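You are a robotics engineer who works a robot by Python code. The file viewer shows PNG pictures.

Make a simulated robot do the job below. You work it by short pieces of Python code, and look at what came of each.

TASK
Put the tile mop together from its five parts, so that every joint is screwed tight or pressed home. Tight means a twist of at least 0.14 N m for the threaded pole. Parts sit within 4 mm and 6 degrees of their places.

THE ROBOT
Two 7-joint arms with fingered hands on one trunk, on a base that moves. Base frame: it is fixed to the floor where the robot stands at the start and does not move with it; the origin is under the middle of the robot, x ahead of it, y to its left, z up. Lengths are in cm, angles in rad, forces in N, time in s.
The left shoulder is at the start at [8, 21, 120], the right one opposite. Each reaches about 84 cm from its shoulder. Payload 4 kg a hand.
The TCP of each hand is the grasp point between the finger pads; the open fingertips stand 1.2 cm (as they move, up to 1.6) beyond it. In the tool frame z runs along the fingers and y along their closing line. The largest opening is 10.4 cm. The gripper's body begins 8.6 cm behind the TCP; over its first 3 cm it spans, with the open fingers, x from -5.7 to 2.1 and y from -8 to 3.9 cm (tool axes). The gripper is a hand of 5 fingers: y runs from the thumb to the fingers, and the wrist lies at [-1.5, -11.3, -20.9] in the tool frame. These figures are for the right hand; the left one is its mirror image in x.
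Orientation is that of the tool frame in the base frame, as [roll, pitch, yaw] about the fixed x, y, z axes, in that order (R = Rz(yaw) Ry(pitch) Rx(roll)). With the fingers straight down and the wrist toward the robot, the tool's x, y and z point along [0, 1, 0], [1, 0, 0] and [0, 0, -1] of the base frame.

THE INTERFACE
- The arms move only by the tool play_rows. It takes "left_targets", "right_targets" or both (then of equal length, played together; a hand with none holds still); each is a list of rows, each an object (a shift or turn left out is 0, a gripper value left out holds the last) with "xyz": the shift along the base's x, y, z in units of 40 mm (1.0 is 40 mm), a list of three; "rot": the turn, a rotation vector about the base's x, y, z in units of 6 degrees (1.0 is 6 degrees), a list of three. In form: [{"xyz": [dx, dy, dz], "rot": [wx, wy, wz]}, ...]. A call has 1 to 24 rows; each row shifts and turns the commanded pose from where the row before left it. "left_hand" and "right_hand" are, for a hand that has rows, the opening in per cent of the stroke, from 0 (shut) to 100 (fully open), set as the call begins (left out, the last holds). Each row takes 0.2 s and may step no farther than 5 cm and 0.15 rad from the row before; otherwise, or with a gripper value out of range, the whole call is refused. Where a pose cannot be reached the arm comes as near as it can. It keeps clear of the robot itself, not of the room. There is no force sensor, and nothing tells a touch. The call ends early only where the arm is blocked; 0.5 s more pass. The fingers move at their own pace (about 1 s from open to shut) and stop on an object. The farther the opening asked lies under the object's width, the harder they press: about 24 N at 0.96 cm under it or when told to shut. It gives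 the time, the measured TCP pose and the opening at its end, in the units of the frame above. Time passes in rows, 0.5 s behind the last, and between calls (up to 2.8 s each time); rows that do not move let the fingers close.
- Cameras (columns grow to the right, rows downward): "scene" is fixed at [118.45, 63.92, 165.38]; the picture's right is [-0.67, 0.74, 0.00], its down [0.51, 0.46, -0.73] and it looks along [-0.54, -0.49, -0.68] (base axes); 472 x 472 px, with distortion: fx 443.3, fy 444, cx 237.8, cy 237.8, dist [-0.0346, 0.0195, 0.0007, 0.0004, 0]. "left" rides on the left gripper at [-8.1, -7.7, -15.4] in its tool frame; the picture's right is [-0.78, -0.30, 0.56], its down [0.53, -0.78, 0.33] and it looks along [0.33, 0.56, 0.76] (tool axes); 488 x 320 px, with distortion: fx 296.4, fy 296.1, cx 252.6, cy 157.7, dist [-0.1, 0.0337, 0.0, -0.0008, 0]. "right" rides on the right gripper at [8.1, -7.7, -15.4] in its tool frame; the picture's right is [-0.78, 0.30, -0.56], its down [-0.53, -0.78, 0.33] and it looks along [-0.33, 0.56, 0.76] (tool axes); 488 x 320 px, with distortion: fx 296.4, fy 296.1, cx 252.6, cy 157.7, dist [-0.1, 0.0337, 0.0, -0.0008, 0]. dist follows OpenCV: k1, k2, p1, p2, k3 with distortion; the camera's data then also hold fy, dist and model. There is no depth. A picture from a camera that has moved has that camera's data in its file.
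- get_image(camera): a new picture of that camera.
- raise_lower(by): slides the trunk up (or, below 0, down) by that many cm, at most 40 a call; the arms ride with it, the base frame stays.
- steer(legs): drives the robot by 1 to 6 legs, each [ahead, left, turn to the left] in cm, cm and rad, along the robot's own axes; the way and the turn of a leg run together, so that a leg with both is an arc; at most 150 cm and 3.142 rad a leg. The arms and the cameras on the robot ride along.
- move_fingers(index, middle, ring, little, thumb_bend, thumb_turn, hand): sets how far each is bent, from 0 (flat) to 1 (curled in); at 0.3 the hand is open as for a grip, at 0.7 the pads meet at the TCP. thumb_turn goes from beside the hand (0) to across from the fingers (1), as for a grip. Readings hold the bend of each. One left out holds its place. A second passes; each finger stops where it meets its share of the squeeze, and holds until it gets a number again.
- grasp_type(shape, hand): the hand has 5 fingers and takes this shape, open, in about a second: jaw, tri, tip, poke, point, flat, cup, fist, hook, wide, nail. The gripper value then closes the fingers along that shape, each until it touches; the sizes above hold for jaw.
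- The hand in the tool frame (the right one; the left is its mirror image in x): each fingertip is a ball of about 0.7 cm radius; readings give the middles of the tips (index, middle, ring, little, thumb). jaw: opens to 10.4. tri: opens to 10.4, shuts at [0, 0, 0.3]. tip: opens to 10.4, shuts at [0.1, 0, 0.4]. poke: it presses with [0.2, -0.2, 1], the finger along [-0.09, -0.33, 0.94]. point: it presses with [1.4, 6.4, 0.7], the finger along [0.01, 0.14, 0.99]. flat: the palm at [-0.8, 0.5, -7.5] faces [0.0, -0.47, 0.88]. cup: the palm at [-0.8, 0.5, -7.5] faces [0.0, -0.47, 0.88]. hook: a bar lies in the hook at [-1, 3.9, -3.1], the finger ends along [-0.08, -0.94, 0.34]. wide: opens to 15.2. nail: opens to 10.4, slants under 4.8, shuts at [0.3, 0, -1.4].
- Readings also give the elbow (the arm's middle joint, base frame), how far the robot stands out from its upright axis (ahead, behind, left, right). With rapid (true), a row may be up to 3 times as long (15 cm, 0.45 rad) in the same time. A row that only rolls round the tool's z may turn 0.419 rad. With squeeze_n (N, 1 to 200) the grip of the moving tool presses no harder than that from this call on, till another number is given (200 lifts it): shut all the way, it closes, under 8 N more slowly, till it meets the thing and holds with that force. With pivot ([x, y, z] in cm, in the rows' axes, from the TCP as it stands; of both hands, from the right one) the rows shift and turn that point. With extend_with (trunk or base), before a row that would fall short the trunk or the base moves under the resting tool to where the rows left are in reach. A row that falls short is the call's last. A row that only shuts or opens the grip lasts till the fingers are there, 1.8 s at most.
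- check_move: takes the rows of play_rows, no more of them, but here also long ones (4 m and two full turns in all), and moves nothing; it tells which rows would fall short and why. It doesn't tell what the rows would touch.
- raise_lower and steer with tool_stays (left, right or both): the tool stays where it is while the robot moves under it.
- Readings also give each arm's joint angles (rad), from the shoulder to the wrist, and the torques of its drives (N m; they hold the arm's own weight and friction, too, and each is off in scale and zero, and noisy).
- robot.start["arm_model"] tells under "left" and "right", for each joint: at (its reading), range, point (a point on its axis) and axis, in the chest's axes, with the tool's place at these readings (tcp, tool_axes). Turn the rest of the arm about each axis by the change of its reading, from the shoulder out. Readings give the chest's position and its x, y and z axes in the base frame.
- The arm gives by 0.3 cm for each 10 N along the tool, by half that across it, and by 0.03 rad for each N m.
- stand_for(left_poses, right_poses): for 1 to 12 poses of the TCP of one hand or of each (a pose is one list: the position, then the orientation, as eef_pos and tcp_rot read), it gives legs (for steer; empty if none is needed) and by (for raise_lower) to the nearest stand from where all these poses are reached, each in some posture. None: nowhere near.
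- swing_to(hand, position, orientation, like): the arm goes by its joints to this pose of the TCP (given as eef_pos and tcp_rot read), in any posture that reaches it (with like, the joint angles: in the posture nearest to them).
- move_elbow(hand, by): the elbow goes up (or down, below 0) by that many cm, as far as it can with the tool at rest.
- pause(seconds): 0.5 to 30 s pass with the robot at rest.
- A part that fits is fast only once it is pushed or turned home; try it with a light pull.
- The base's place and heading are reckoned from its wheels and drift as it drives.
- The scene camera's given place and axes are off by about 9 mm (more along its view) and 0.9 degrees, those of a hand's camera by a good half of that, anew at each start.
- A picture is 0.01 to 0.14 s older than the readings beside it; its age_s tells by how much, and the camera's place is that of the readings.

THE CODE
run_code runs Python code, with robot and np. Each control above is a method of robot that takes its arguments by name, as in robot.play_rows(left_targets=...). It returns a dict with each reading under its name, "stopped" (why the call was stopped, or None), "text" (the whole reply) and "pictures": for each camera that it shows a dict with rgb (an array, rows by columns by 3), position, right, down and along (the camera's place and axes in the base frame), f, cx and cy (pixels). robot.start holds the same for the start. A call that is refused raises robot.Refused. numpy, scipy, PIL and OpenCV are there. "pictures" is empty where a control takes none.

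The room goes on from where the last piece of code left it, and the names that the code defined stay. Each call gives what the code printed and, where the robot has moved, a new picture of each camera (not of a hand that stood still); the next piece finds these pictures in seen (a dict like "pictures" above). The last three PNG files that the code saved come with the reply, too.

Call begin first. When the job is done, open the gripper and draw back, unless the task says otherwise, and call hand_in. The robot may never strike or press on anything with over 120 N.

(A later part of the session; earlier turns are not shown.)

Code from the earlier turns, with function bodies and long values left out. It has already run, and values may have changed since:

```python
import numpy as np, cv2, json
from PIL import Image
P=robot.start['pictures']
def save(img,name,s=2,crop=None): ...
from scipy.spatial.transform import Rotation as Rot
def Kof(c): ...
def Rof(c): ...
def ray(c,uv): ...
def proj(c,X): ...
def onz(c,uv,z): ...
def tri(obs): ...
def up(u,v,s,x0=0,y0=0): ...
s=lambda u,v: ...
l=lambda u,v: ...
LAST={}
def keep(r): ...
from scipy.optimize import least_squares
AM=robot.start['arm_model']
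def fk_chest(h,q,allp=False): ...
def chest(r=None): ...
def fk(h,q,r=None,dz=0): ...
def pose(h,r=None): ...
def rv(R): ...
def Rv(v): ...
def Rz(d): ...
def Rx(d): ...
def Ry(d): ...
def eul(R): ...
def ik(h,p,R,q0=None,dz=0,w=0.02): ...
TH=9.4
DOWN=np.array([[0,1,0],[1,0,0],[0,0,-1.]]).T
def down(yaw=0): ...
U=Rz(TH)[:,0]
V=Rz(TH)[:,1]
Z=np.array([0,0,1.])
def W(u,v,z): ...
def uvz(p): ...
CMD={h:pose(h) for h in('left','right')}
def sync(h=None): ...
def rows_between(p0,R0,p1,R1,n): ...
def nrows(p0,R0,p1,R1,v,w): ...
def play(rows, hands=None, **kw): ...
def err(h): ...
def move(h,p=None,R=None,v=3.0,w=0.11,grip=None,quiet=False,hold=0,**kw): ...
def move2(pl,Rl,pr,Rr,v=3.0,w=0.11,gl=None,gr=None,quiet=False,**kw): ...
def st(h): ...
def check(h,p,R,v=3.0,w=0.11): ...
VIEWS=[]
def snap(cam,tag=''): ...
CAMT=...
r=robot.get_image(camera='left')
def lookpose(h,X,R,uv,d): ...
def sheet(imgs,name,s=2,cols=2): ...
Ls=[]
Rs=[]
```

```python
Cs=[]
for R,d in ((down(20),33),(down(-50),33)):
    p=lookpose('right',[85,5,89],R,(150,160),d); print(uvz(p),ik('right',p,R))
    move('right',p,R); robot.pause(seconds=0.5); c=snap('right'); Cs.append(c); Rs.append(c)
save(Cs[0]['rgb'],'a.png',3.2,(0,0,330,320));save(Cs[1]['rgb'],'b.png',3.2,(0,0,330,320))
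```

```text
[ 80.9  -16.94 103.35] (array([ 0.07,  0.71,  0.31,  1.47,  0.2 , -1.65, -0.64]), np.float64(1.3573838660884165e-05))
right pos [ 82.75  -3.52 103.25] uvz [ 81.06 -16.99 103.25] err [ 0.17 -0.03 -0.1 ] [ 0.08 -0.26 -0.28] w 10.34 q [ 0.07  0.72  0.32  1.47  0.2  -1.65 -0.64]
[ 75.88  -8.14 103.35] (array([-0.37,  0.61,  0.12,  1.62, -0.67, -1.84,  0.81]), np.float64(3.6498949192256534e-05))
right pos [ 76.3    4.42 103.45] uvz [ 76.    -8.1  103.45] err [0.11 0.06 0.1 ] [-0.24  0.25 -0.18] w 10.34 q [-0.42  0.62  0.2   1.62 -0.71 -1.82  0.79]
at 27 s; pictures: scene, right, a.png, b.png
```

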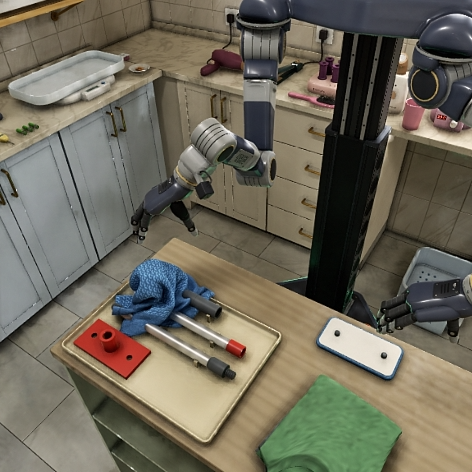

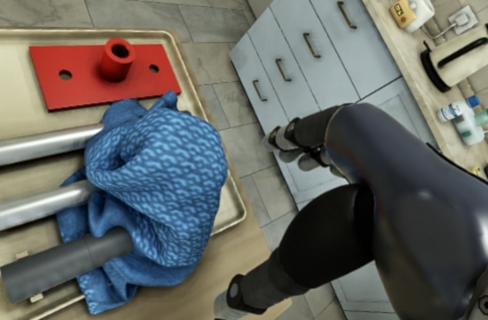

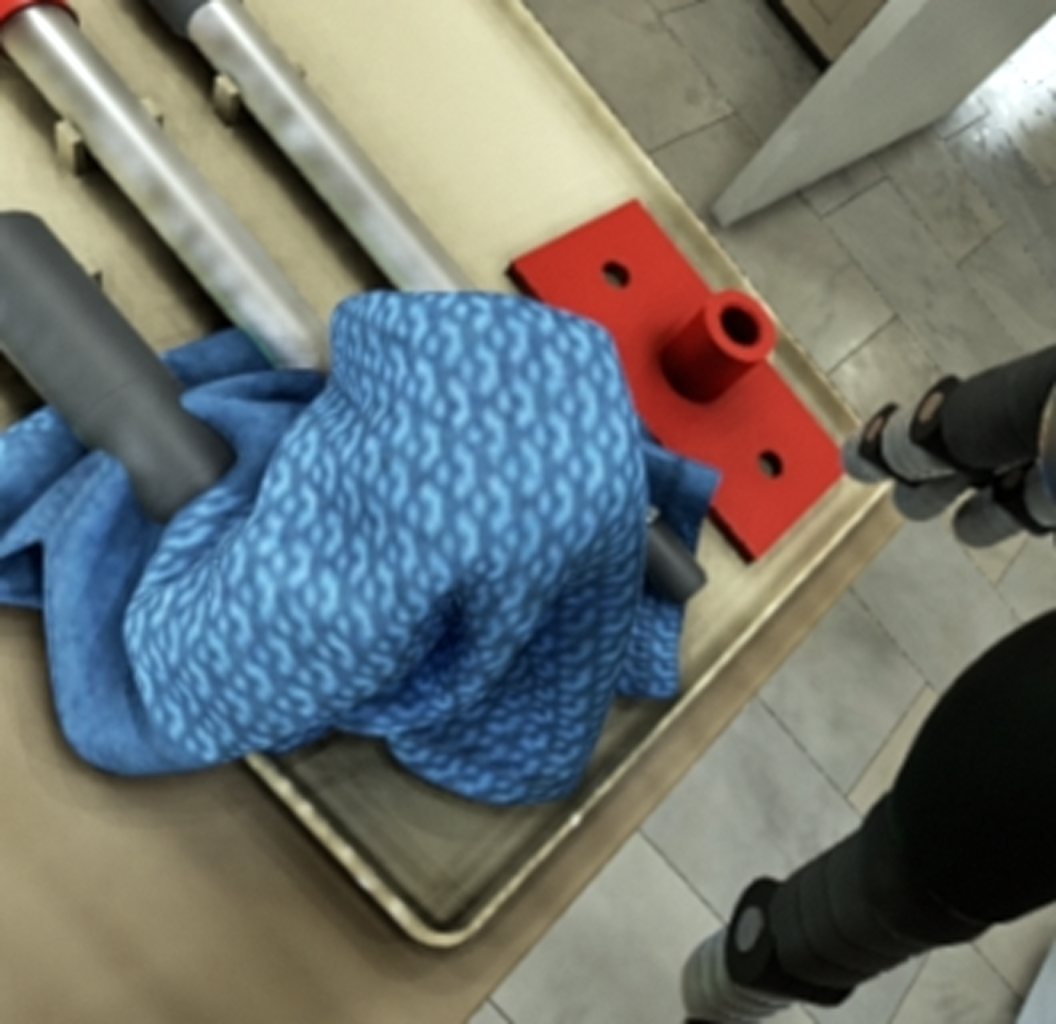

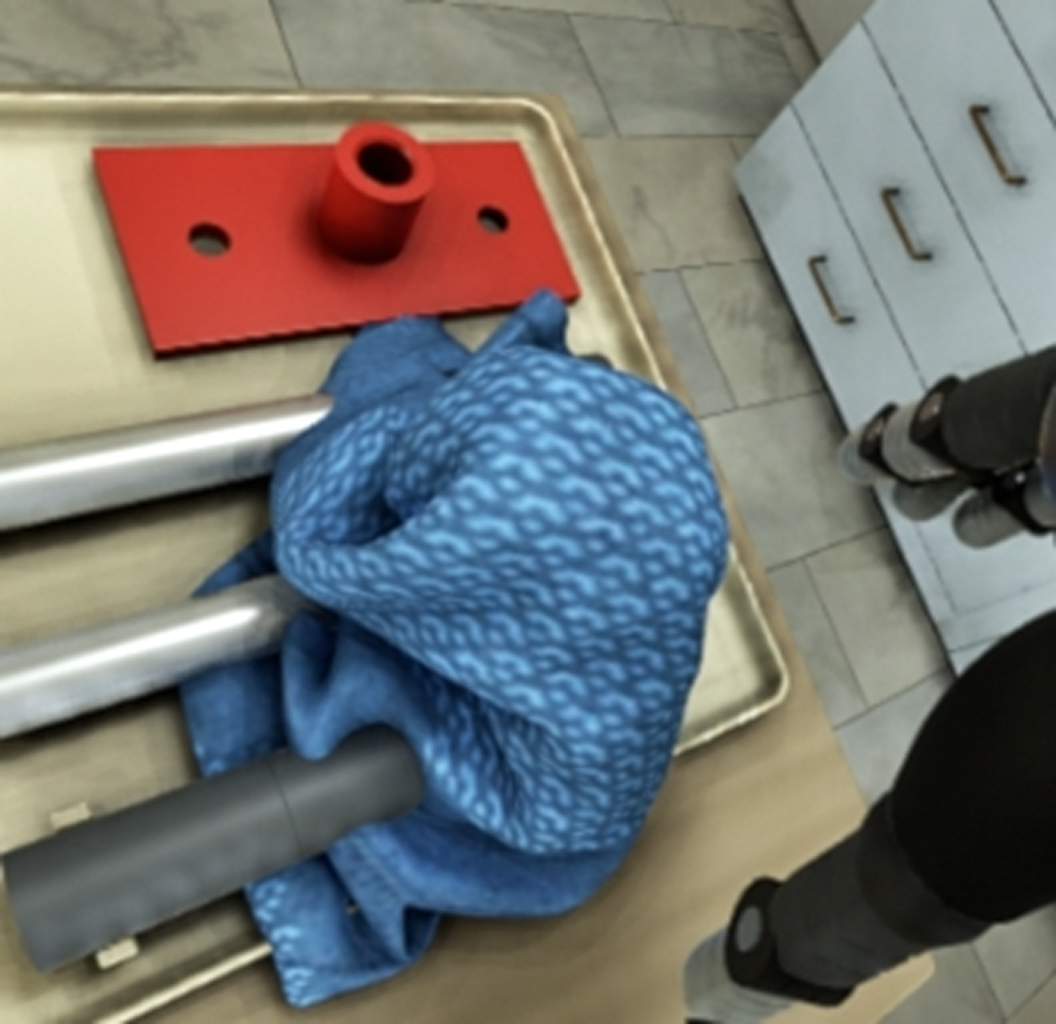

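```python
def tilt(axis,d): return Rv(np.array(axis)*np.radians(d))
plan=[('right',[92,12,86],tilt(V,-30)@down(0),(140,160),42),
      ('right',[88,18,86],tilt(U,30)@down(10),(140,160),42),
      ('right',[88,18,86],tilt(U,45)@down(50),(140,160),42),
      ('right',[70,35,86],tilt(U,30)@down(30),(140,160),42),
      ('right',[66,42,86],down(50),(140,160),38)]
for h,X,R,uv,d in plan:
    p=lookpose(h,X,R,uv,d); q,e=ik(h,p,R); print(h,uvz(p),q,round(e,2),uvz(fk(h,q)[2][3]))
planL=[('left',[62.7,47.4,85],tilt(U,-40)@down(-40),(340,160),38),
      ('left',[70,40,85],tilt(V,-35)@down(0),(340,160),42),
      ('left',[88,22,86],tilt(U,-30)@down(-10),(340,160),45),
      ('left',[88,18,86],tilt(V,-20)@down(-30),(340,160),42),
      ('left',[88,22,86],down(0),(340,160),38)]
for h,X,R,uv,d in planL:
    p=lookpose(h,X,R,uv,d); q,e=ik(h,p,R); print(h,uvz(p),q,round(e,2),uvz(fk(h,q)[2][3]))
```

```text
right [ 73.11  -9.91 101.04] [-0.37 -0.1   0.37  2.05  0.01 -0.78  0.03] 0.0 [ 25.74 -12.1  100.46]
right [ 81.61 -15.19 101.64] [ 0.04  0.73  0.63  1.29  0.43 -1.63 -0.5 ] 0.0 [ 49.49 -10.53 106.78]
right [ 88.83 -20.94  93.96] [ 0.54  1.12  0.41  0.04  0.89 -1.49 -1.54] 5.69 [ 53.44 -23.66 115.33]
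right [ 69.94   2.54 100.49] [-0.28  0.23  0.43  1.81  0.75 -1.45 -0.4 ] 0.0 [ 35.12  -8.8  100.48]
right [ 72.21  20.23 105.18] [-0.59  0.74  0.06  1.47  0.16 -1.6  -0.29] 0.0 [ 46.06  -0.51 106.59]
left [65.41 55.44 93.25] [ 1.22  1.06 -1.36  0.37  2.29 -1.69 -1.51] 0.0 [ 37.49  56.06 114.98]
left [54.03 31.97 96.81] [ 1.86  1.2  -2.56  2.32 -0.68 -0.74  1.59] 7.46 [ 21.4   58.12 120.85]
left [ 79.01  24.62 104.55] [ 0.97  0.99 -1.31  1.58  1.19 -0.94  0.42] 0.0 [ 42.92  52.55 113.17]
left [ 75.21  12.24 104.16] [ 0.52  0.7  -1.24  1.86  0.21 -1.19  0.38] 0.0 [ 45.87  42.06 106.73]
left [ 81.29  11.68 104.48] [ 0.26  1.25 -1.35  1.39  0.65 -1.4   1.08] 0.0 [ 57.48  40.06 120.27]
at 27 s; pictures: none, as the robot has not moved
```

```python
move('left',W(62,52,108),down(0))
for h,X,R,uv,d in [plan[0],plan[1],plan[3],plan[4]]:
    p=lookpose(h,X,R,uv,d+2)
    move(h,p,R); robot.pause(seconds=0.5); Rs.append(snap(h))
move('right',W(66,-22,108),down(0))
for h,X,R,uv,d in [('left',[62.7,47.4,85],tilt(U,-30)@down(-30),(340,160),42),planL[2],planL[3],planL[4]]:
    p=lookpose(h,X,R,uv,d+2)
    move(h,p,R); robot.pause(seconds=0.5); Ls.append(snap(h))
sheet([c['rgb'] for c in Ls[-4:]],'a.png',1.6); sheet([c['rgb'] for c in Rs[-4:]],'b.png',1.6)
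```

```text
left pos [ 52.79  61.26 108.02] uvz [ 62.09  51.82 108.02] err [ 0.12 -0.17  0.02] [-0.19  0.12  0.07] w 10.37 q [ 1.82  1.67 -1.68  1.97  1.5  -0.8   0.2 ]
right pos [ 72.32   2.04 102.3 ] uvz [ 71.68  -9.8  102.3 ] err [0.18 0.07 0.09] [-0.07  0.05 -0.28] w 10.34 q [-0.27 -0.13  0.27  2.13  0.01 -0.83  0.03]
right pos [ 82.62  -2.83 103.38] uvz [ 81.05 -16.29 103.38] err [ 0.27 -0.09  0.19] [-0.14  0.39  0.25] w 10.34 q [ 0.15  0.72  0.47  1.33  0.52 -1.67 -0.43]
right pos [ 68.25  12.81 101.82] uvz [ 69.43   1.49 101.82] err [ 0.2   0.19 -0.08] [-0.34 -0.21  0.04] w 10.34 q [-0.21  0.24  0.4   1.86  0.76 -1.52 -0.38]
right pos [ 67.79  31.04 107.15] uvz [ 71.95  19.55 107.15] err [ 0.34 -0.05  0.15] [-0.45 -0.13 -0.26] w 10.34 q [-0.54  0.76 -0.    1.53  0.2  -1.67 -0.25]
right pos [ 68.71 -10.85 108.22] uvz [ 66.02 -21.93 108.22] err [0.   0.08 0.22] [-0.1   0.25 -0.11] w 10.34 q [ 0.14  0.54  0.4   2.08  0.13 -2.01 -0.46]
left pos [ 51.35  65.4  101.04] uvz [ 61.34  56.14 101.04] err [ 0.1  -0.18 -0.03] [-0.19  0.17 -0.26] w 10.37 q [ 1.68  1.21 -1.56  1.11  2.25 -1.39 -1.09]
left pos [ 73.15  37.97 106.08] uvz [ 78.37  25.51 106.08] err [ 0.25  0.09 -0.04] [-0.01  0.02 -0.07] w 10.37 q [ 0.99  1.64 -1.91  1.64  1.75 -0.36  0.53]
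left pos [ 70.83  24.18 105.51] uvz [ 73.83  12.29 105.51] err [ 0.08 -0.21 -0.02] [ 0.13  0.18 -0.06] w 10.37 q [ 0.53  1.58 -1.89  1.94  0.43 -0.97  1.32]
left pos [ 77.56  24.47 106.3 ] uvz [ 80.52  11.47 106.3 ] err [0.1  0.02 0.04] [-0.14  0.13 -0.34] w 10.37 q [ 0.28  1.59 -1.69  1.45  0.98 -1.23  1.31]
at 55 s; pictures: scene, right, left, a.png, b.png
```

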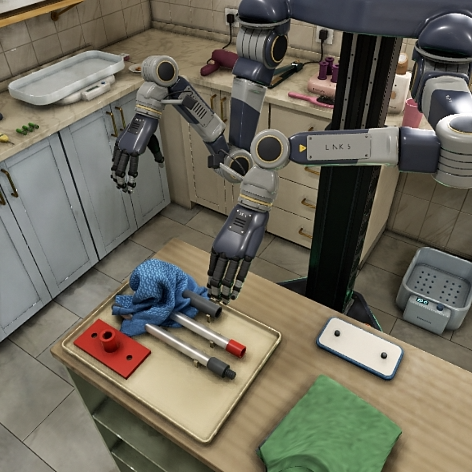

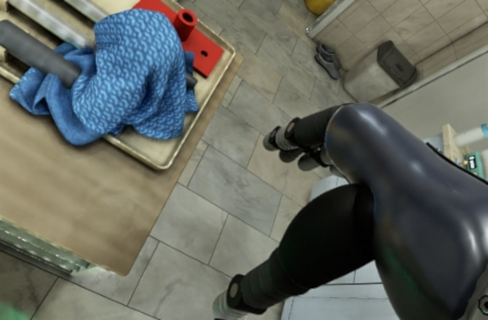

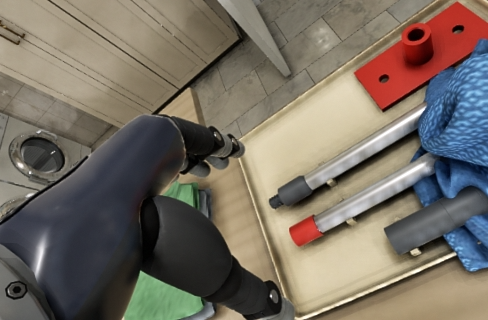

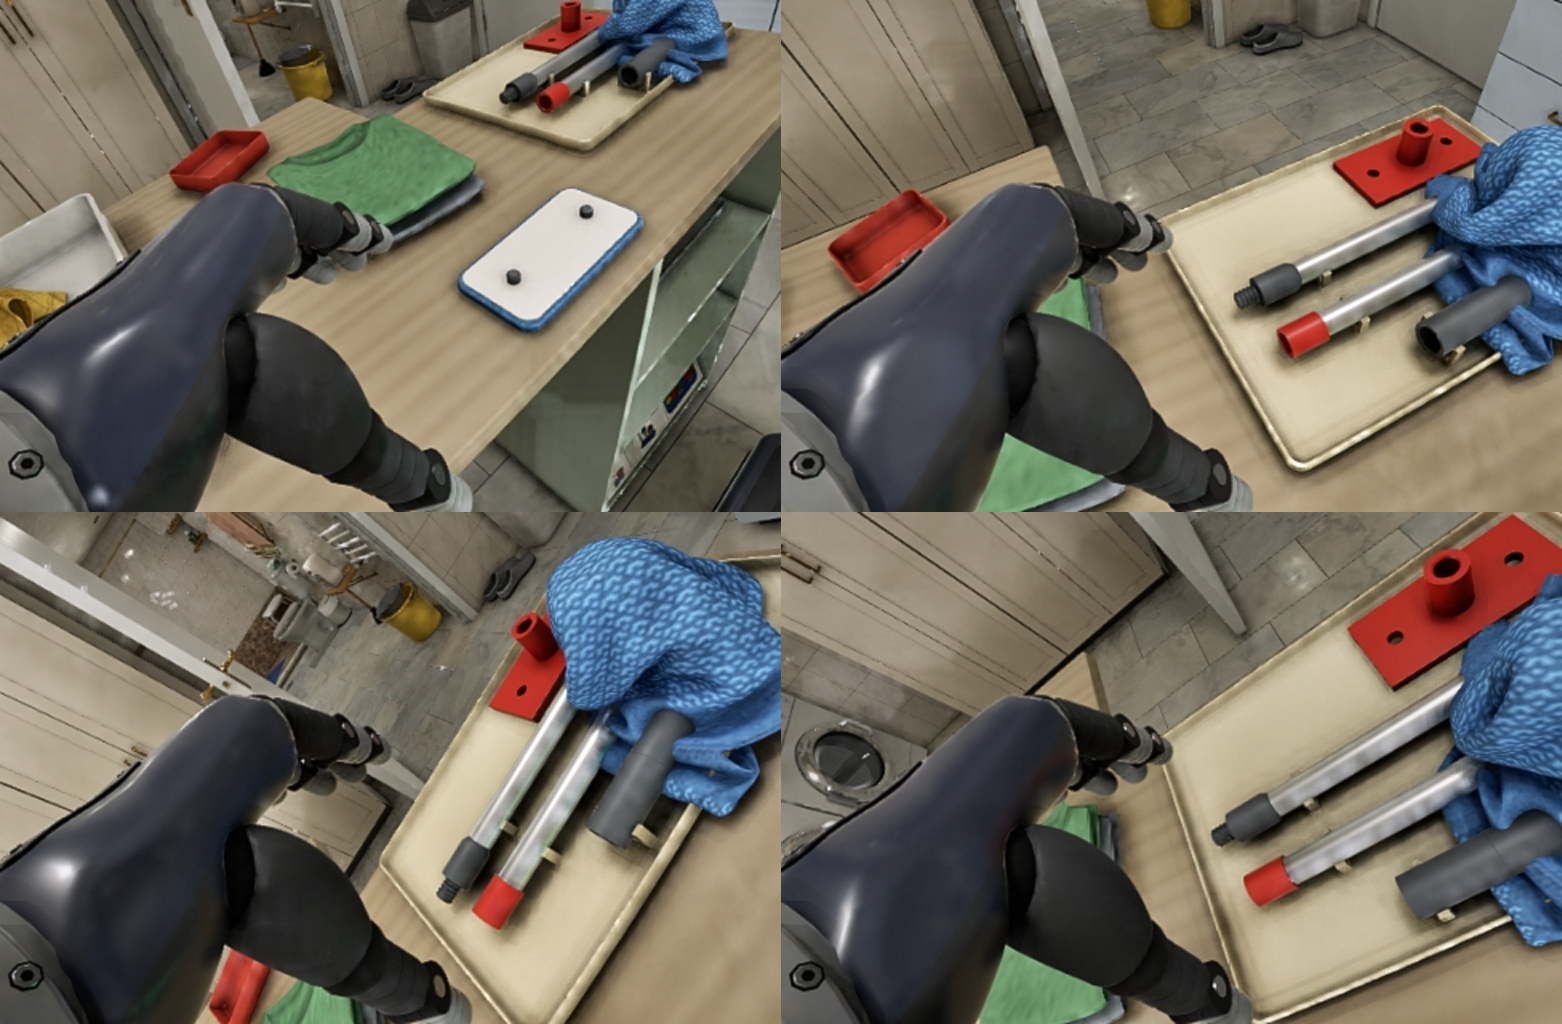

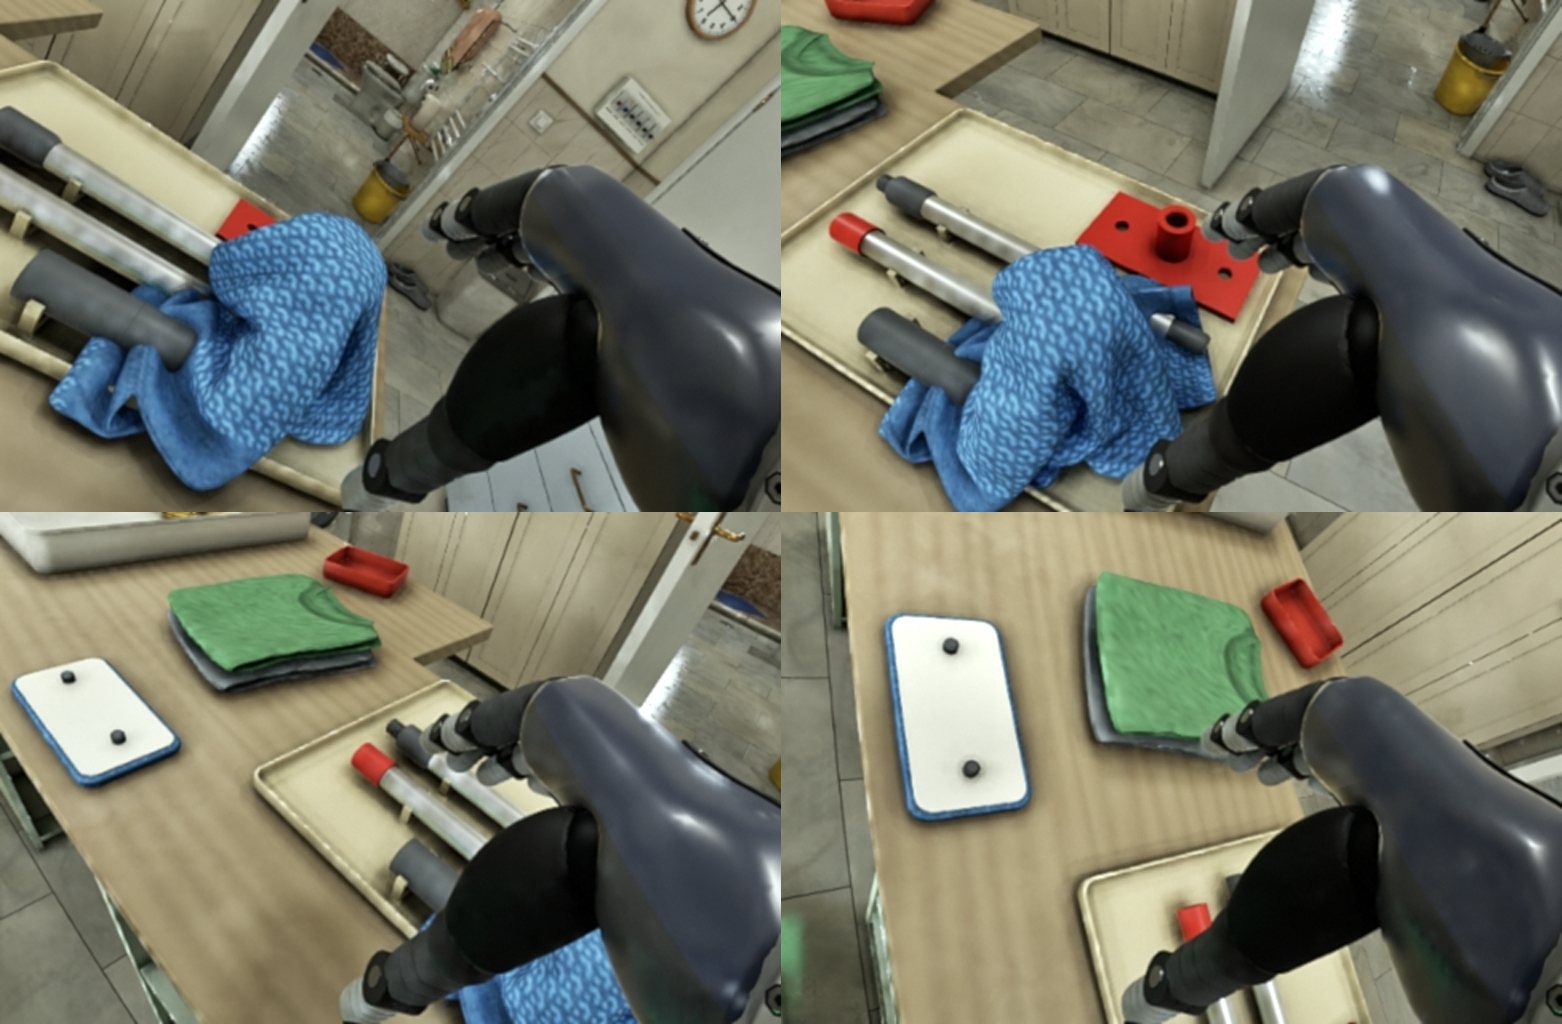

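```python
from scipy import ndimage as ndi
from scipy.sparse import lil_matrix
SC=snap('scene')
ALL=[VIEWS[0],VIEWS[1]]+Ls+Rs+[SC]
print([c['cam'] for c in ALL])
masks={}
for h,poly in (('left',[(0,215),(90,140),(150,105),(250,125),(252,165),(200,190),(240,250),(305,295),(305,320),(0,320)]),
               ('right',[(488,170),(400,110),(340,95),(258,128),(258,160),(310,185),(260,250),(205,290),(205,320),(488,320)])):
    m=np.full((320,488),255,np.uint8); cv2.fillPoly(m,[np.array(poly)],0); masks[h]=m
m=np.zeros((472,472),np.uint8); cv2.fillPoly(m,[np.array([(40,350),(130,250),(180,235),(200,310),(300,310),(471,375),(471,471),(150,471)])],255); masks['scene']=m
def blob(c,uv,kind,rad=14):
    img=c['rgb'].astype(float); u,v=int(round(uv[0])),int(round(uv[1]))
    if not(6<u<img.shape[1]-6 and 6<v<img.shape[0]-6) or masks[c['cam']][v,u]==0: return None
    x0,y0=max(0,u-rad),max(0,v-rad); w=img[y0:v+rad+1,x0:u+rad+1]; S=4
    w=cv2.resize(w,None,fx=S,fy=S,interpolation=cv2.INTER_CUBIC)
    if kind=='stud':
        g=w.mean(2); bg=np.percentile(g,80); m=g<(bg*0.9+np.percentile(g,2))/2
        if bg<150: return None
    else:
        g=w[...,0]-w[...,1]; bg=np.percentile(g,80); m=g<bg*0.5
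        if bg<70: return None
    lab,n=ndi.label(m); best=None
    for k in range(1,n+1):
        ys,xs=np.nonzero(lab==k)
        if len(xs)<8*S*S or xs.min()==0 or ys.min()==0 or xs.max()==w.shape[1]-1 or ys.max()==w.shape[0]-1: continue
        p=np.array(up(xs.mean(),ys.mean(),S,x0,y0)); d=np.linalg.norm(p-uv)
        if best is None or d<best[0]: best=(d,p,len(xs)/S/S)
    return None if best is None else best[1]
X0={'s1':tri([(Ls[0],up(616,295,1.6)),(Ls[3],up(1298-781,712-512,1.6))])[0],'s2':tri([(Ls[0],up(477,274,1.6)),(Ls[3],up(1338-781,835-512,1.6))])[0],
    'h1':tri([(Rs[0],up(248,180,1.6)),(Rs[2],up(322,767-512,1.6))])[0],'h2':tri([(Rs[0],up(352,197,1.6)),(Rs[2],up(369,875-512,1.6))])[0],
    'so':tri([(Rs[0],up(320,167,1.6)),(Rs[2],up(367,808-512,1.6))])[0]}
print(X0)
man={k:[] for k in X0}
for i,c in enumerate(ALL):
    for k,X in X0.items():
        if (X-c['position'])@c['along']<5: continue
        uv=proj(c,X)[0]; b=blob(c,uv,'stud' if k[0]=='s' and k!='so' else 'hole',18 if c['cam']!='scene' else 14)
        if b is not None and np.linalg.norm(b-uv)<14: man[k].append((i,b)); print(i,c['cam'],k,b,b-uv)
```

```text
['left', 'right', 'left', 'left', 'left', 'left', 'left', 'left', 'left', 'left', 'right', 'right', 'right', 'right', 'right', 'right', 'right', 'right', 'right', 'scene']
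{'s1': array([63.23, 41.6 , 86.68]), 's2': array([61.6 , 51.83, 86.85]), 'h1': array([96.4 , 11.62, 87.59]), 'h2': array([98.12,  1.41, 87.44]), 'so': array([97.34,  6.63, 91.45])}
0 left s1 [458.75 203.75] [-0.47  3.6 ]
0 left s2 [395.57 235.19] [-0.81  3.46]
1 right h1 [210.39 205.83] [-0.47 -0.48]
1 right h2 [249.78 229.08] [-0.39 -0.13]
1 right so [240.62 214.28] [-0.13  0.24]
2 left s1 [384.52 184.14] [-1.12  5.4 ]
2 left s2 [298.19 171.42] [-0.44  4.67]
3 left s1 [380.56 144.88] [-2.01  4.35]
3 left s2 [302.12 191.28] [-1.46  3.76]
4 left s1 [354.78 124.21] [-2.45  1.98]
4 left s2 [320.67 205.19] [-2.55  1.84]
5 left s1 [323.04 124.82] [-4.39  1.44]
5 left s2 [347.25 201.57] [-5.67  1.18]
5 left h1 [169.45  40.69] [  3.49 -11.2 ]
6 left s1 [365.88 132.19] [0.11 1.8 ]
6 left s2 [320.5 173. ] [0.11 2.01]
7 left h1 [369.75 107.86] [-4.96  7.69]
7 left h2 [415.09  87.94] [-4.27  7.61]
7 left so [398.27  79.76] [-4.17  8.51]
8 left h1 [325.64 111.28] [-1.69  8.51]
9 left h1 [383.55  78.4 ] [-5.78 10.02]
10 right h1 [154.58 112.39] [-0.58  1.81]
10 right h2 [219.81 122.75] [-0.45  1.77]
10 right so [200.17 105.24] [0.03 2.48]
11 right h1 [181.11 128.06] [-0.89  0.86]
11 right h2 [237.74 166.3 ] [-0.89  0.73]
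11 right so [222.97 137.69] [-0.84  1.73]
12 right h1 [201.21 159.28] [ 1.79 -0.48]
12 right h2 [229.74 226.26] [ 1.44 -1.23]
12 right so [229.   185.18] [ 1.26 -0.17]
13 right h1 [191.9   85.48] [ 0.01 -0.39]
13 right h2 [240.17 144.62] [-0.22 -1.09]
13 right so [230.59 101.52] [-0.35  0.11]
14 right h1 [64.8  74.76] [-0.63  4.82]
14 right h2 [153.45  68.41] [-0.27  3.99]
14 right so [119.87  50.85] [0.38 5.42]
16 right h1 [212.66 140.86] [0.35 0.57]
16 right h2 [276.94 170.76] [-0.57 -0.09]
16 right so [247.02 137.15] [0.03 1.31]
17 right s1 [ 73.49 140.59] [ 2.22 -0.17]
17 right s2 [ 42.32 103.17] [2.12 0.51]
18 right s1 [118.57 160.5 ] [3.76 1.97]
18 right s2 [105.73  83.74] [2.87 1.53]
19 scene s1 [336.67 333.05] [2.56 4.92]
19 scene s2 [383.39 355.33] [2.59 4.74]
at 55 s; pictures: none, as the robot has not moved
```

```python
man['h1']=[o for o in man['h1'] if o[0]!=5]
sift=cv2.SIFT_create(contrastThreshold=0.02)
F=[]
for c in ALL:
    g=cv2.cvtColor(c['rgb'],cv2.COLOR_RGB2GRAY); g2=cv2.resize(g,None,fx=2,fy=2,interpolation=cv2.INTER_CUBIC)
    k,d=sift.detectAndCompute(g2,cv2.resize(masks[c['cam']],None,fx=2,fy=2))
    pts=np.array([[(p.pt[0]-0.25+.5)/2-.5,(p.pt[1]-0.25+.5)/2-.5] for p in k]); d=np.sqrt(d/d.sum(1,keepdims=True)).astype(np.float32); F.append((pts,d))
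def norm_pts(c,uv): return cv2.undistortPoints(np.array(uv,float).reshape(-1,1,2),Kof(c),np.array(c['dist'],float))[:,0,:]
NP=[norm_pts(c,f[0]) for c,f in zip(ALL,F)]
bf=cv2.BFMatcher(); M=[]
for i in range(len(ALL)):
    for j in range(i+1,len(ALL)):
        mm=bf.knnMatch(F[i][1],F[j][1],k=2); g=[(a.queryIdx,a.trainIdx) for a,b in mm if a.distance<0.72*b.distance]
        for a,b in g: M.append((i,a,j,b))
M=np.array(M); print(len(M))
CI={'left':0,'right':1,'scene':2}
C0=np.array([c['position'] for c in ALL]); RC0=np.array([Rof(c) for c in ALL]); ci=np.array([CI[c['cam']] for c in ALL]); nv=len(ALL)
A=np.array([np.r_[NP[i][a],1] for i,a,j,b in M]);B=np.array([np.r_[NP[j][b],1] for i,a,j,b in M])
def cams(x):
    mo=x[:18].reshape(3,6); pv=x[18:18+6*nv].reshape(nv,6)
    C=C0+np.einsum('nij,nj->ni',RC0,mo[ci,:3])+pv[:,:3]
    R=Rot.from_rotvec(pv[:,3:]).as_matrix()@RC0@Rot.from_rotvec(mo[ci,3:]).as_matrix(); return C,R
def epi(C,R,sel):
    i,j=M[sel,0],M[sel,2]; a=np.einsum('nij,nj->ni',R[i],A[sel]); b=np.einsum('nij,nj->ni',R[j],B[sel])
    a/=np.linalg.norm(a,axis=1,keepdims=True); b/=np.linalg.norm(b,axis=1,keepdims=True); t=C[j]-C[i]
    n1=np.cross(t,a); n2=np.cross(t,b); return 296*np.einsum('ni,ni->n',n1,b)/np.sqrt((n1**2).sum(1)+(n2**2).sum(1))
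keys=list(man); MO=[(k,i,norm_pts(ALL[i],uv)[0]) for k,n in enumerate(keys) for i,uv in man[n]]
mk=np.array([m[0] for m in MO]);mi=np.array([m[1] for m in MO]);mu=np.array([m[2] for m in MO])
sig_m=np.array([[.4]*3+[.007]*3]*2+[[1.2]*3+[.015]*3]).ravel(); sig_v=np.tile([.07]*3+[.002]*3,nv)
def res(x,sel,sc):
    C,R=cams(x); X=x[18+6*nv:].reshape(-1,3)
    e=epi(C,R,sel)/0.5; e=np.sign(e)*sc*np.sqrt(np.log1p((e/sc)**2))
    Xc=np.einsum('nji,nj->ni',R[mi],X[mk]-C[mi]); m=(Xc[:,:2]/Xc[:,2:]-mu)*296/0.3
    return np.r_[e,m.ravel(),x[:18]/sig_m,x[18:18+6*nv]/sig_v]
x=np.r_[np.zeros(18+6*nv),np.array([X0[k] for k in keys]).ravel()]
for thr,sc in ((0,1),(5,2),(2,1.5),(1.5,1.5)):
    sel=np.abs(epi(*cams(x),np.ones(len(M),bool)))<thr
    o=least_squares(res,x,args=(sel,sc),x_scale=np.r_[sig_m,sig_v,np.ones(15)*.1]); x=o.x
    mo=x[:18].reshape(3,6); print(thr,sel.sum(),np.c_[mo[:,:3],np.degrees(mo[:,3:])])
    rr=res(x,sel,sc); print('epi rms',np.sqrt(np.mean(rr[:sel.sum()]**2))*.5 if sel.sum() else 0,'man rms',np.sqrt(np.mean(rr[sel.sum():sel.sum()+2*len(MO)]**2))*.3)
pv=x[18:18+6*nv].reshape(nv,6); print('view corr rms',pv[:,:3].std(0),np.degrees(pv[:,3:]).std(0))
XP=dict(zip(keys,x[18+6*nv:].reshape(-1,3))); print(XP, np.linalg.norm(XP['s1']-XP['s2']),np.linalg.norm(XP['h1']-XP['h2']))
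cov=np.linalg.inv(o.jac.T@o.jac); sd=np.sqrt(np.diag(cov)); print(sd[:18].reshape(3,6)*[1,1,1,57,57,57],sd[-15:])
```

```text
5953
0 0 [[ 0.21 -0.43 -0.48  0.36 -0.04 -0.18]
 [-0.42 -0.13 -0.07 -0.05  0.    0.32]
 [-0.32 -0.6  -0.16  0.67 -0.11  0.47]]
epi rms 0 man rms 0.06264326740681793
5 4372 [[ 0.06 -0.46 -0.74  0.39 -0.01 -0.12]
 [-0.38 -0.11 -0.25 -0.02  0.07  0.47]
 [-0.46 -0.8  -1.23  0.9  -0.02  1.03]]
epi rms 0.4794830746798091 man rms 0.11452563890078818
2 4142 [[ 0.09 -0.48 -0.78  0.35 -0.06 -0.13]
 [-0.39 -0.09 -0.27  0.01  0.08  0.46]
 [-0.35 -0.79 -1.3   0.87 -0.14  0.93]]
epi rms 0.3040519436052975 man rms 0.09338202051965387
1.5 4074 [[ 0.1  -0.48 -0.8   0.35 -0.07 -0.13]
 [-0.39 -0.08 -0.29  0.02  0.08  0.47]
 [-0.35 -0.87 -1.31  0.82 -0.15  0.9 ]]
epi rms 0.2763298437025574 man rms 0.08762095488866598
view corr rms [0.06 0.05 0.04] [0.05 0.04 0.04]
{'s1': array([63.15, 41.26, 87.36]), 's2': array([61.58, 51.53, 87.38]), 'h1': array([96.46, 12.04, 87.28]), 'h2': array([98.01,  1.77, 87.25]), 'so': array([97.25,  6.91, 91.17])} 10.38957861215425 10.39234776902292
[[0.06 0.05 0.08 0.07 0.06 0.06]
 [0.06 0.05 0.07 0.07 0.06 0.06]
 [0.39 0.63 0.2  0.39 0.23 0.18]] [0.05 0.05 0.09 0.05 0.05 0.09 0.07 0.05 0.1  0.08 0.06 0.1  0.07 0.06 0.09]
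at 55 s; pictures: none, as the robot has not moved
```

```python
MOUNT={k:mo[i].copy() for k,i in CI.items()}
def fix(c,cam=None):
    if c.get('fixed'): return c
    cam=cam or c['cam']; d=dict(c); m=MOUNT[cam]; R=Rof(c); d['cam']=cam
    d['position']=np.array(c['position'])+R@m[:3]; R=R@Rv(m[3:]); d['right'],d['down'],d['along']=R.T; d['fixed']=True; return d
C,R_=cams(x); BV=[]
for i,c in enumerate(ALL):
    d=dict(c); d['position']=C[i]; d['right'],d['down'],d['along']=R_[i].T; d['fixed']=True; BV.append(d)
def shot(cam): return fix(snap(cam))
def zoom(c,box,s,name=None,draw=None,grid=10):
    x0,y0,x1,y1=[int(b) for b in box]; x0=max(x0,0);y0=max(y0,0); im=cv2.resize(np.ascontiguousarray(c['rgb'][y0:y1,x0:x1]),None,fx=s,fy=s,interpolation=cv2.INTER_CUBIC)
    T=lambda uv:((np.array(uv)-[x0,y0]+.5)*s-.5)
    for item in (draw or []):
        X,col=item if isinstance(item,tuple) else (item,(0,255,0))
        uv=T(proj(c,X))
        if len(uv)==1: cv2.drawMarker(im,tuple(int(round(a)) for a in uv[0]),col,cv2.MARKER_CROSS,12,1)
        else: cv2.polylines(im,[np.round(uv*16).astype(np.int32)],False,col,1,cv2.LINE_AA,4)
    if grid:
        for u in range(-(-x0//grid)*grid,x1,grid):
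            X=int(round(T((u,0))[0])); cv2.line(im,(X,0),(X,6),(255,255,0),1)
            if u%(2*grid)==0: cv2.putText(im,str(u),(X-12,18),0,0.4,(255,255,0),1)
        for v in range(-(-y0//grid)*grid,y1,grid):
            Y=int(round(T((0,v))[1])); cv2.line(im,(0,Y),(6,Y),(255,255,0),1)
            if v%(2*grid)==0: cv2.putText(im,str(v),(8,Y+4),0,0.4,(255,255,0),1)
    if name: Image.fromarray(im).save(name)
    return im
def circ(cn,ax,r,n=48):
    ax=np.array(ax,float)/np.linalg.norm(ax); a=np.cross(ax,[1,0,0] if abs(ax[0])<.8 else [0,1,0]); a/=np.linalg.norm(a); b=np.cross(ax,a)
    t=np.linspace(0,2*np.pi,n); return np.array(cn)+r*(np.outer(np.cos(t),a)+np.outer(np.sin(t),b))
def around(c,X,hw,hh,s,draw=None,grid=10):
    u,v=proj(c,X)[0]; return zoom(c,(u-hw,v-hh,u+hw,v+hh),s,None,draw,grid)
def rect(cn,a,b): cn=np.array(cn); return np.array([cn+a+b,cn+a-b,cn-a-b,cn-a+b,cn+a+b])
pc=(XP['h1']+XP['h2'])/2; pl=(XP['h1']-XP['h2']); pl[2]=0; pl/=np.linalg.norm(pl); pw=np.cross(pl,Z); print(pc,np.degrees(np.arctan2(pl[1],pl[0])))
dr=[circ(XP['so'],Z,1.6),circ(XP['so'],Z,0.85),circ(pc,Z,1.6),rect(pc,pl*8,pw*4),circ(XP['h1'],Z,.55),circ(XP['h2'],Z,.55)]
sheet([around(BV[i],pc+[0,0,1],80,55,5,dr) for i in (14,7,16,13)],'a.png',1)
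sc_=(XP['s1']+XP['s2'])/2; sl=XP['s2']-XP['s1']; sl[2]=0; sl/=np.linalg.norm(sl); sw=np.cross(sl,Z); print(sc_,np.degrees(np.arctan2(sl[1],sl[0])))
sheet([around(BV[i],sc_,100,80,4,[XP['s1'],XP['s2'],rect(sc_-[0,0,.6],sl*8.5,sw*4.5)]) for i in (2,6,17,5)],'b.png',1)
```

```text
[97.23  6.91 87.27] 98.59637749334937
[62.36 46.39 87.37] 98.66089943818595
at 55 s; pictures: a.png, b.png
```

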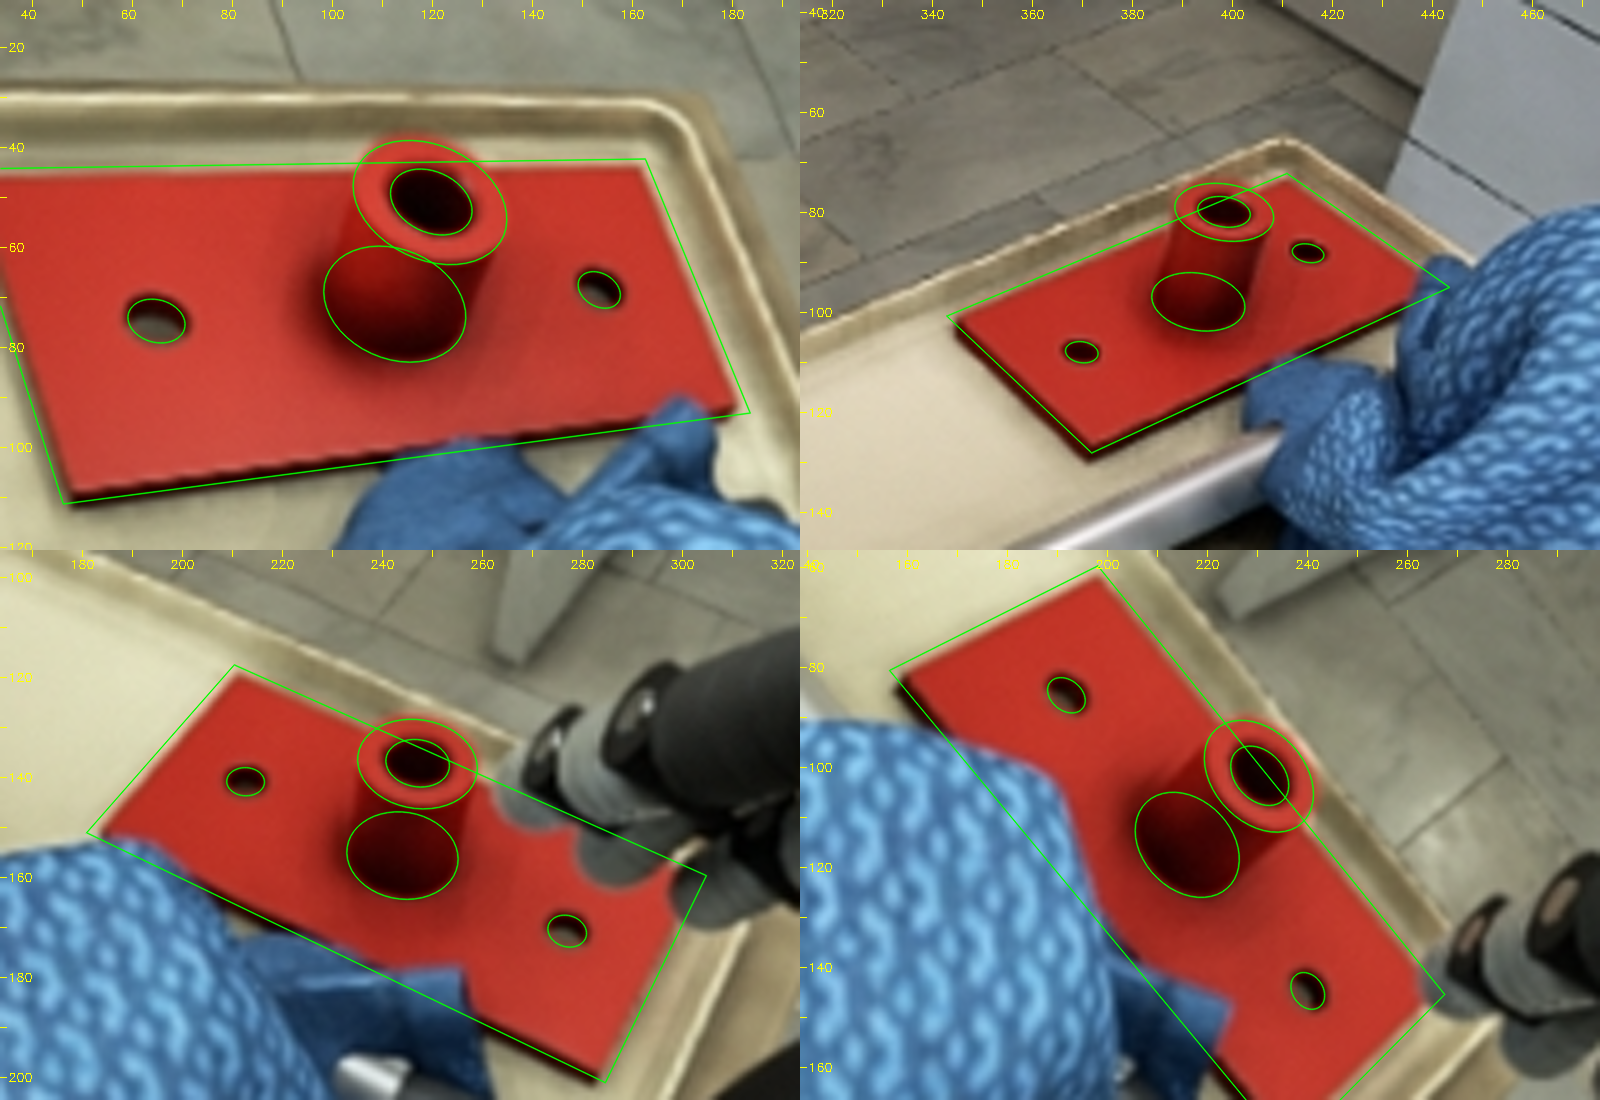

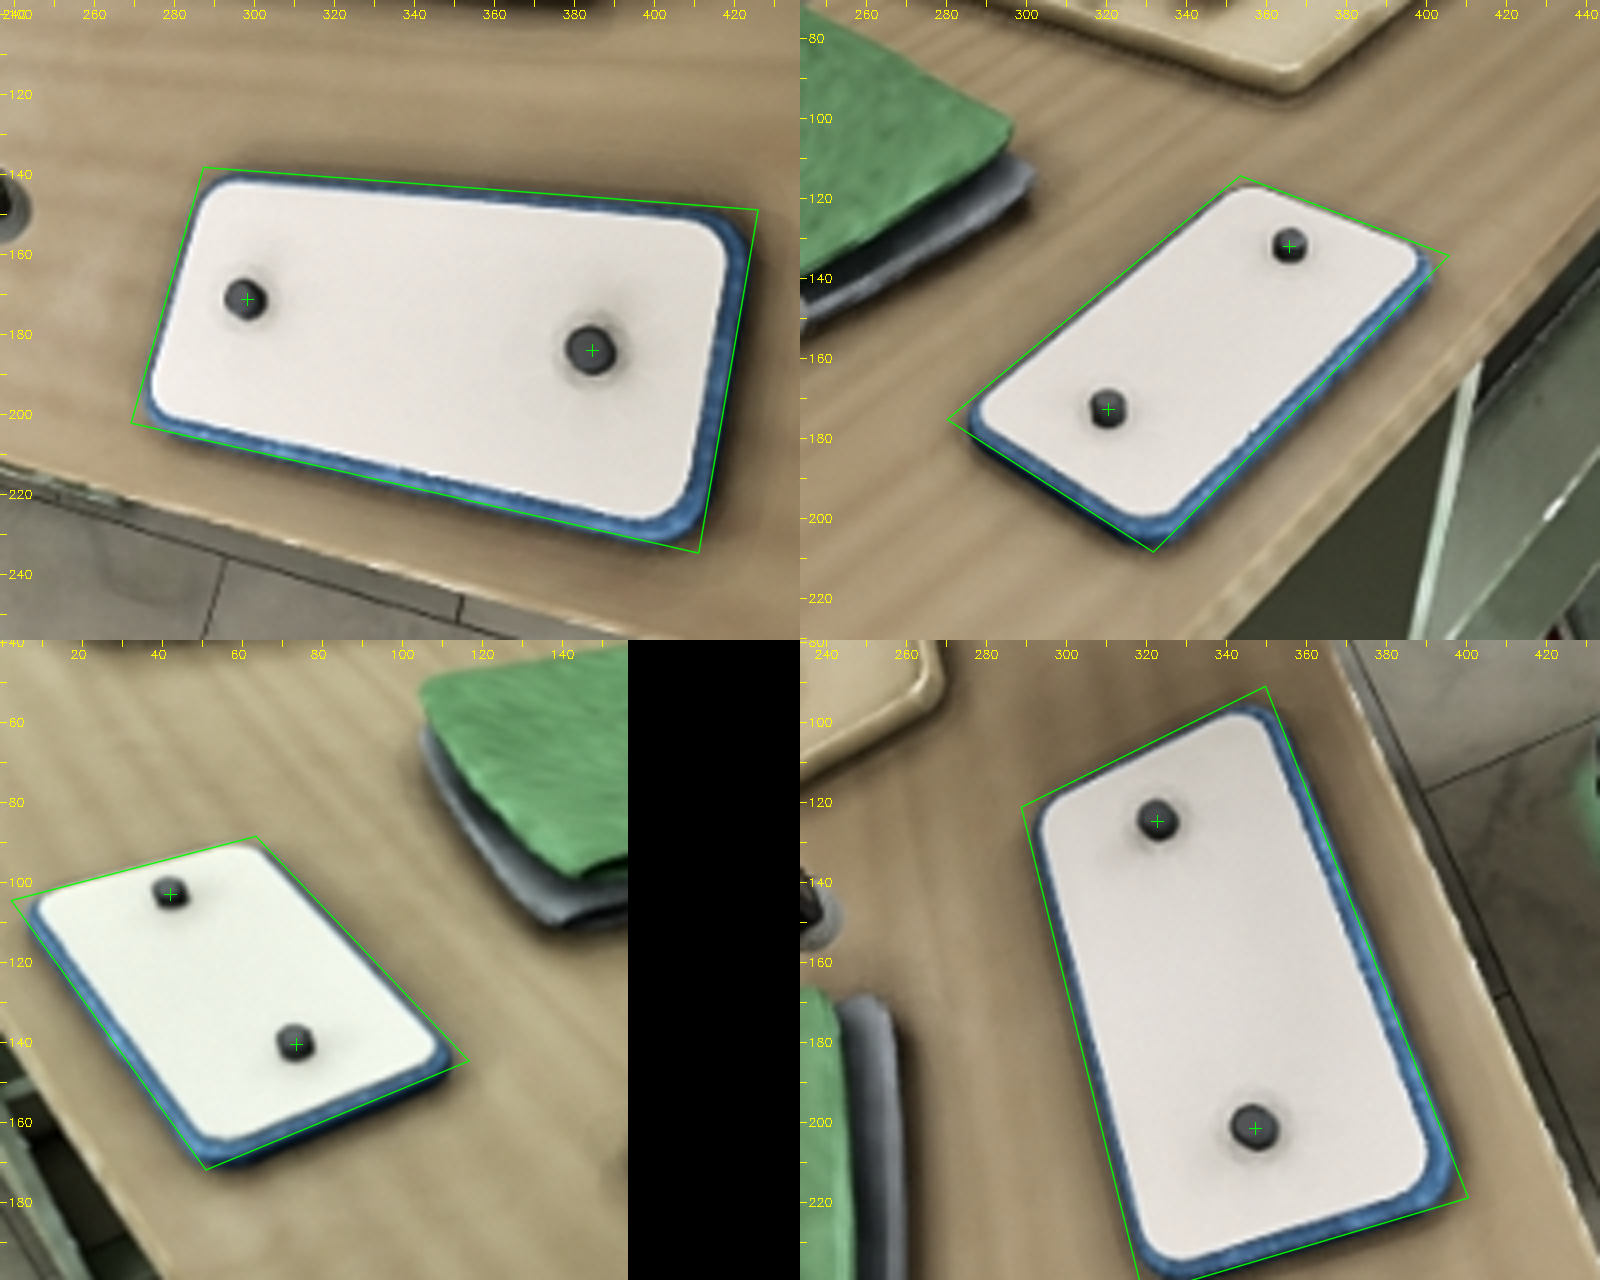

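```python
sheet([zoom(BV[9],(250,110,488,290),3.3),zoom(BV[7],(270,90,488,270),3.3),zoom(BV[12],(0,10,238,190),3.3),zoom(BV[16],(20,90,258,270),3.3)],'a.png',1)
sheet([zoom(BV[12],(140,190,230,280),8),zoom(BV[16],(200,160,290,250),8),zoom(BV[6],(300,10,420,80),6),zoom(BV[5],(150,40,260,130),6)],'b.png',1)
```

```text
at 55 s; pictures: a.png, b.png
```

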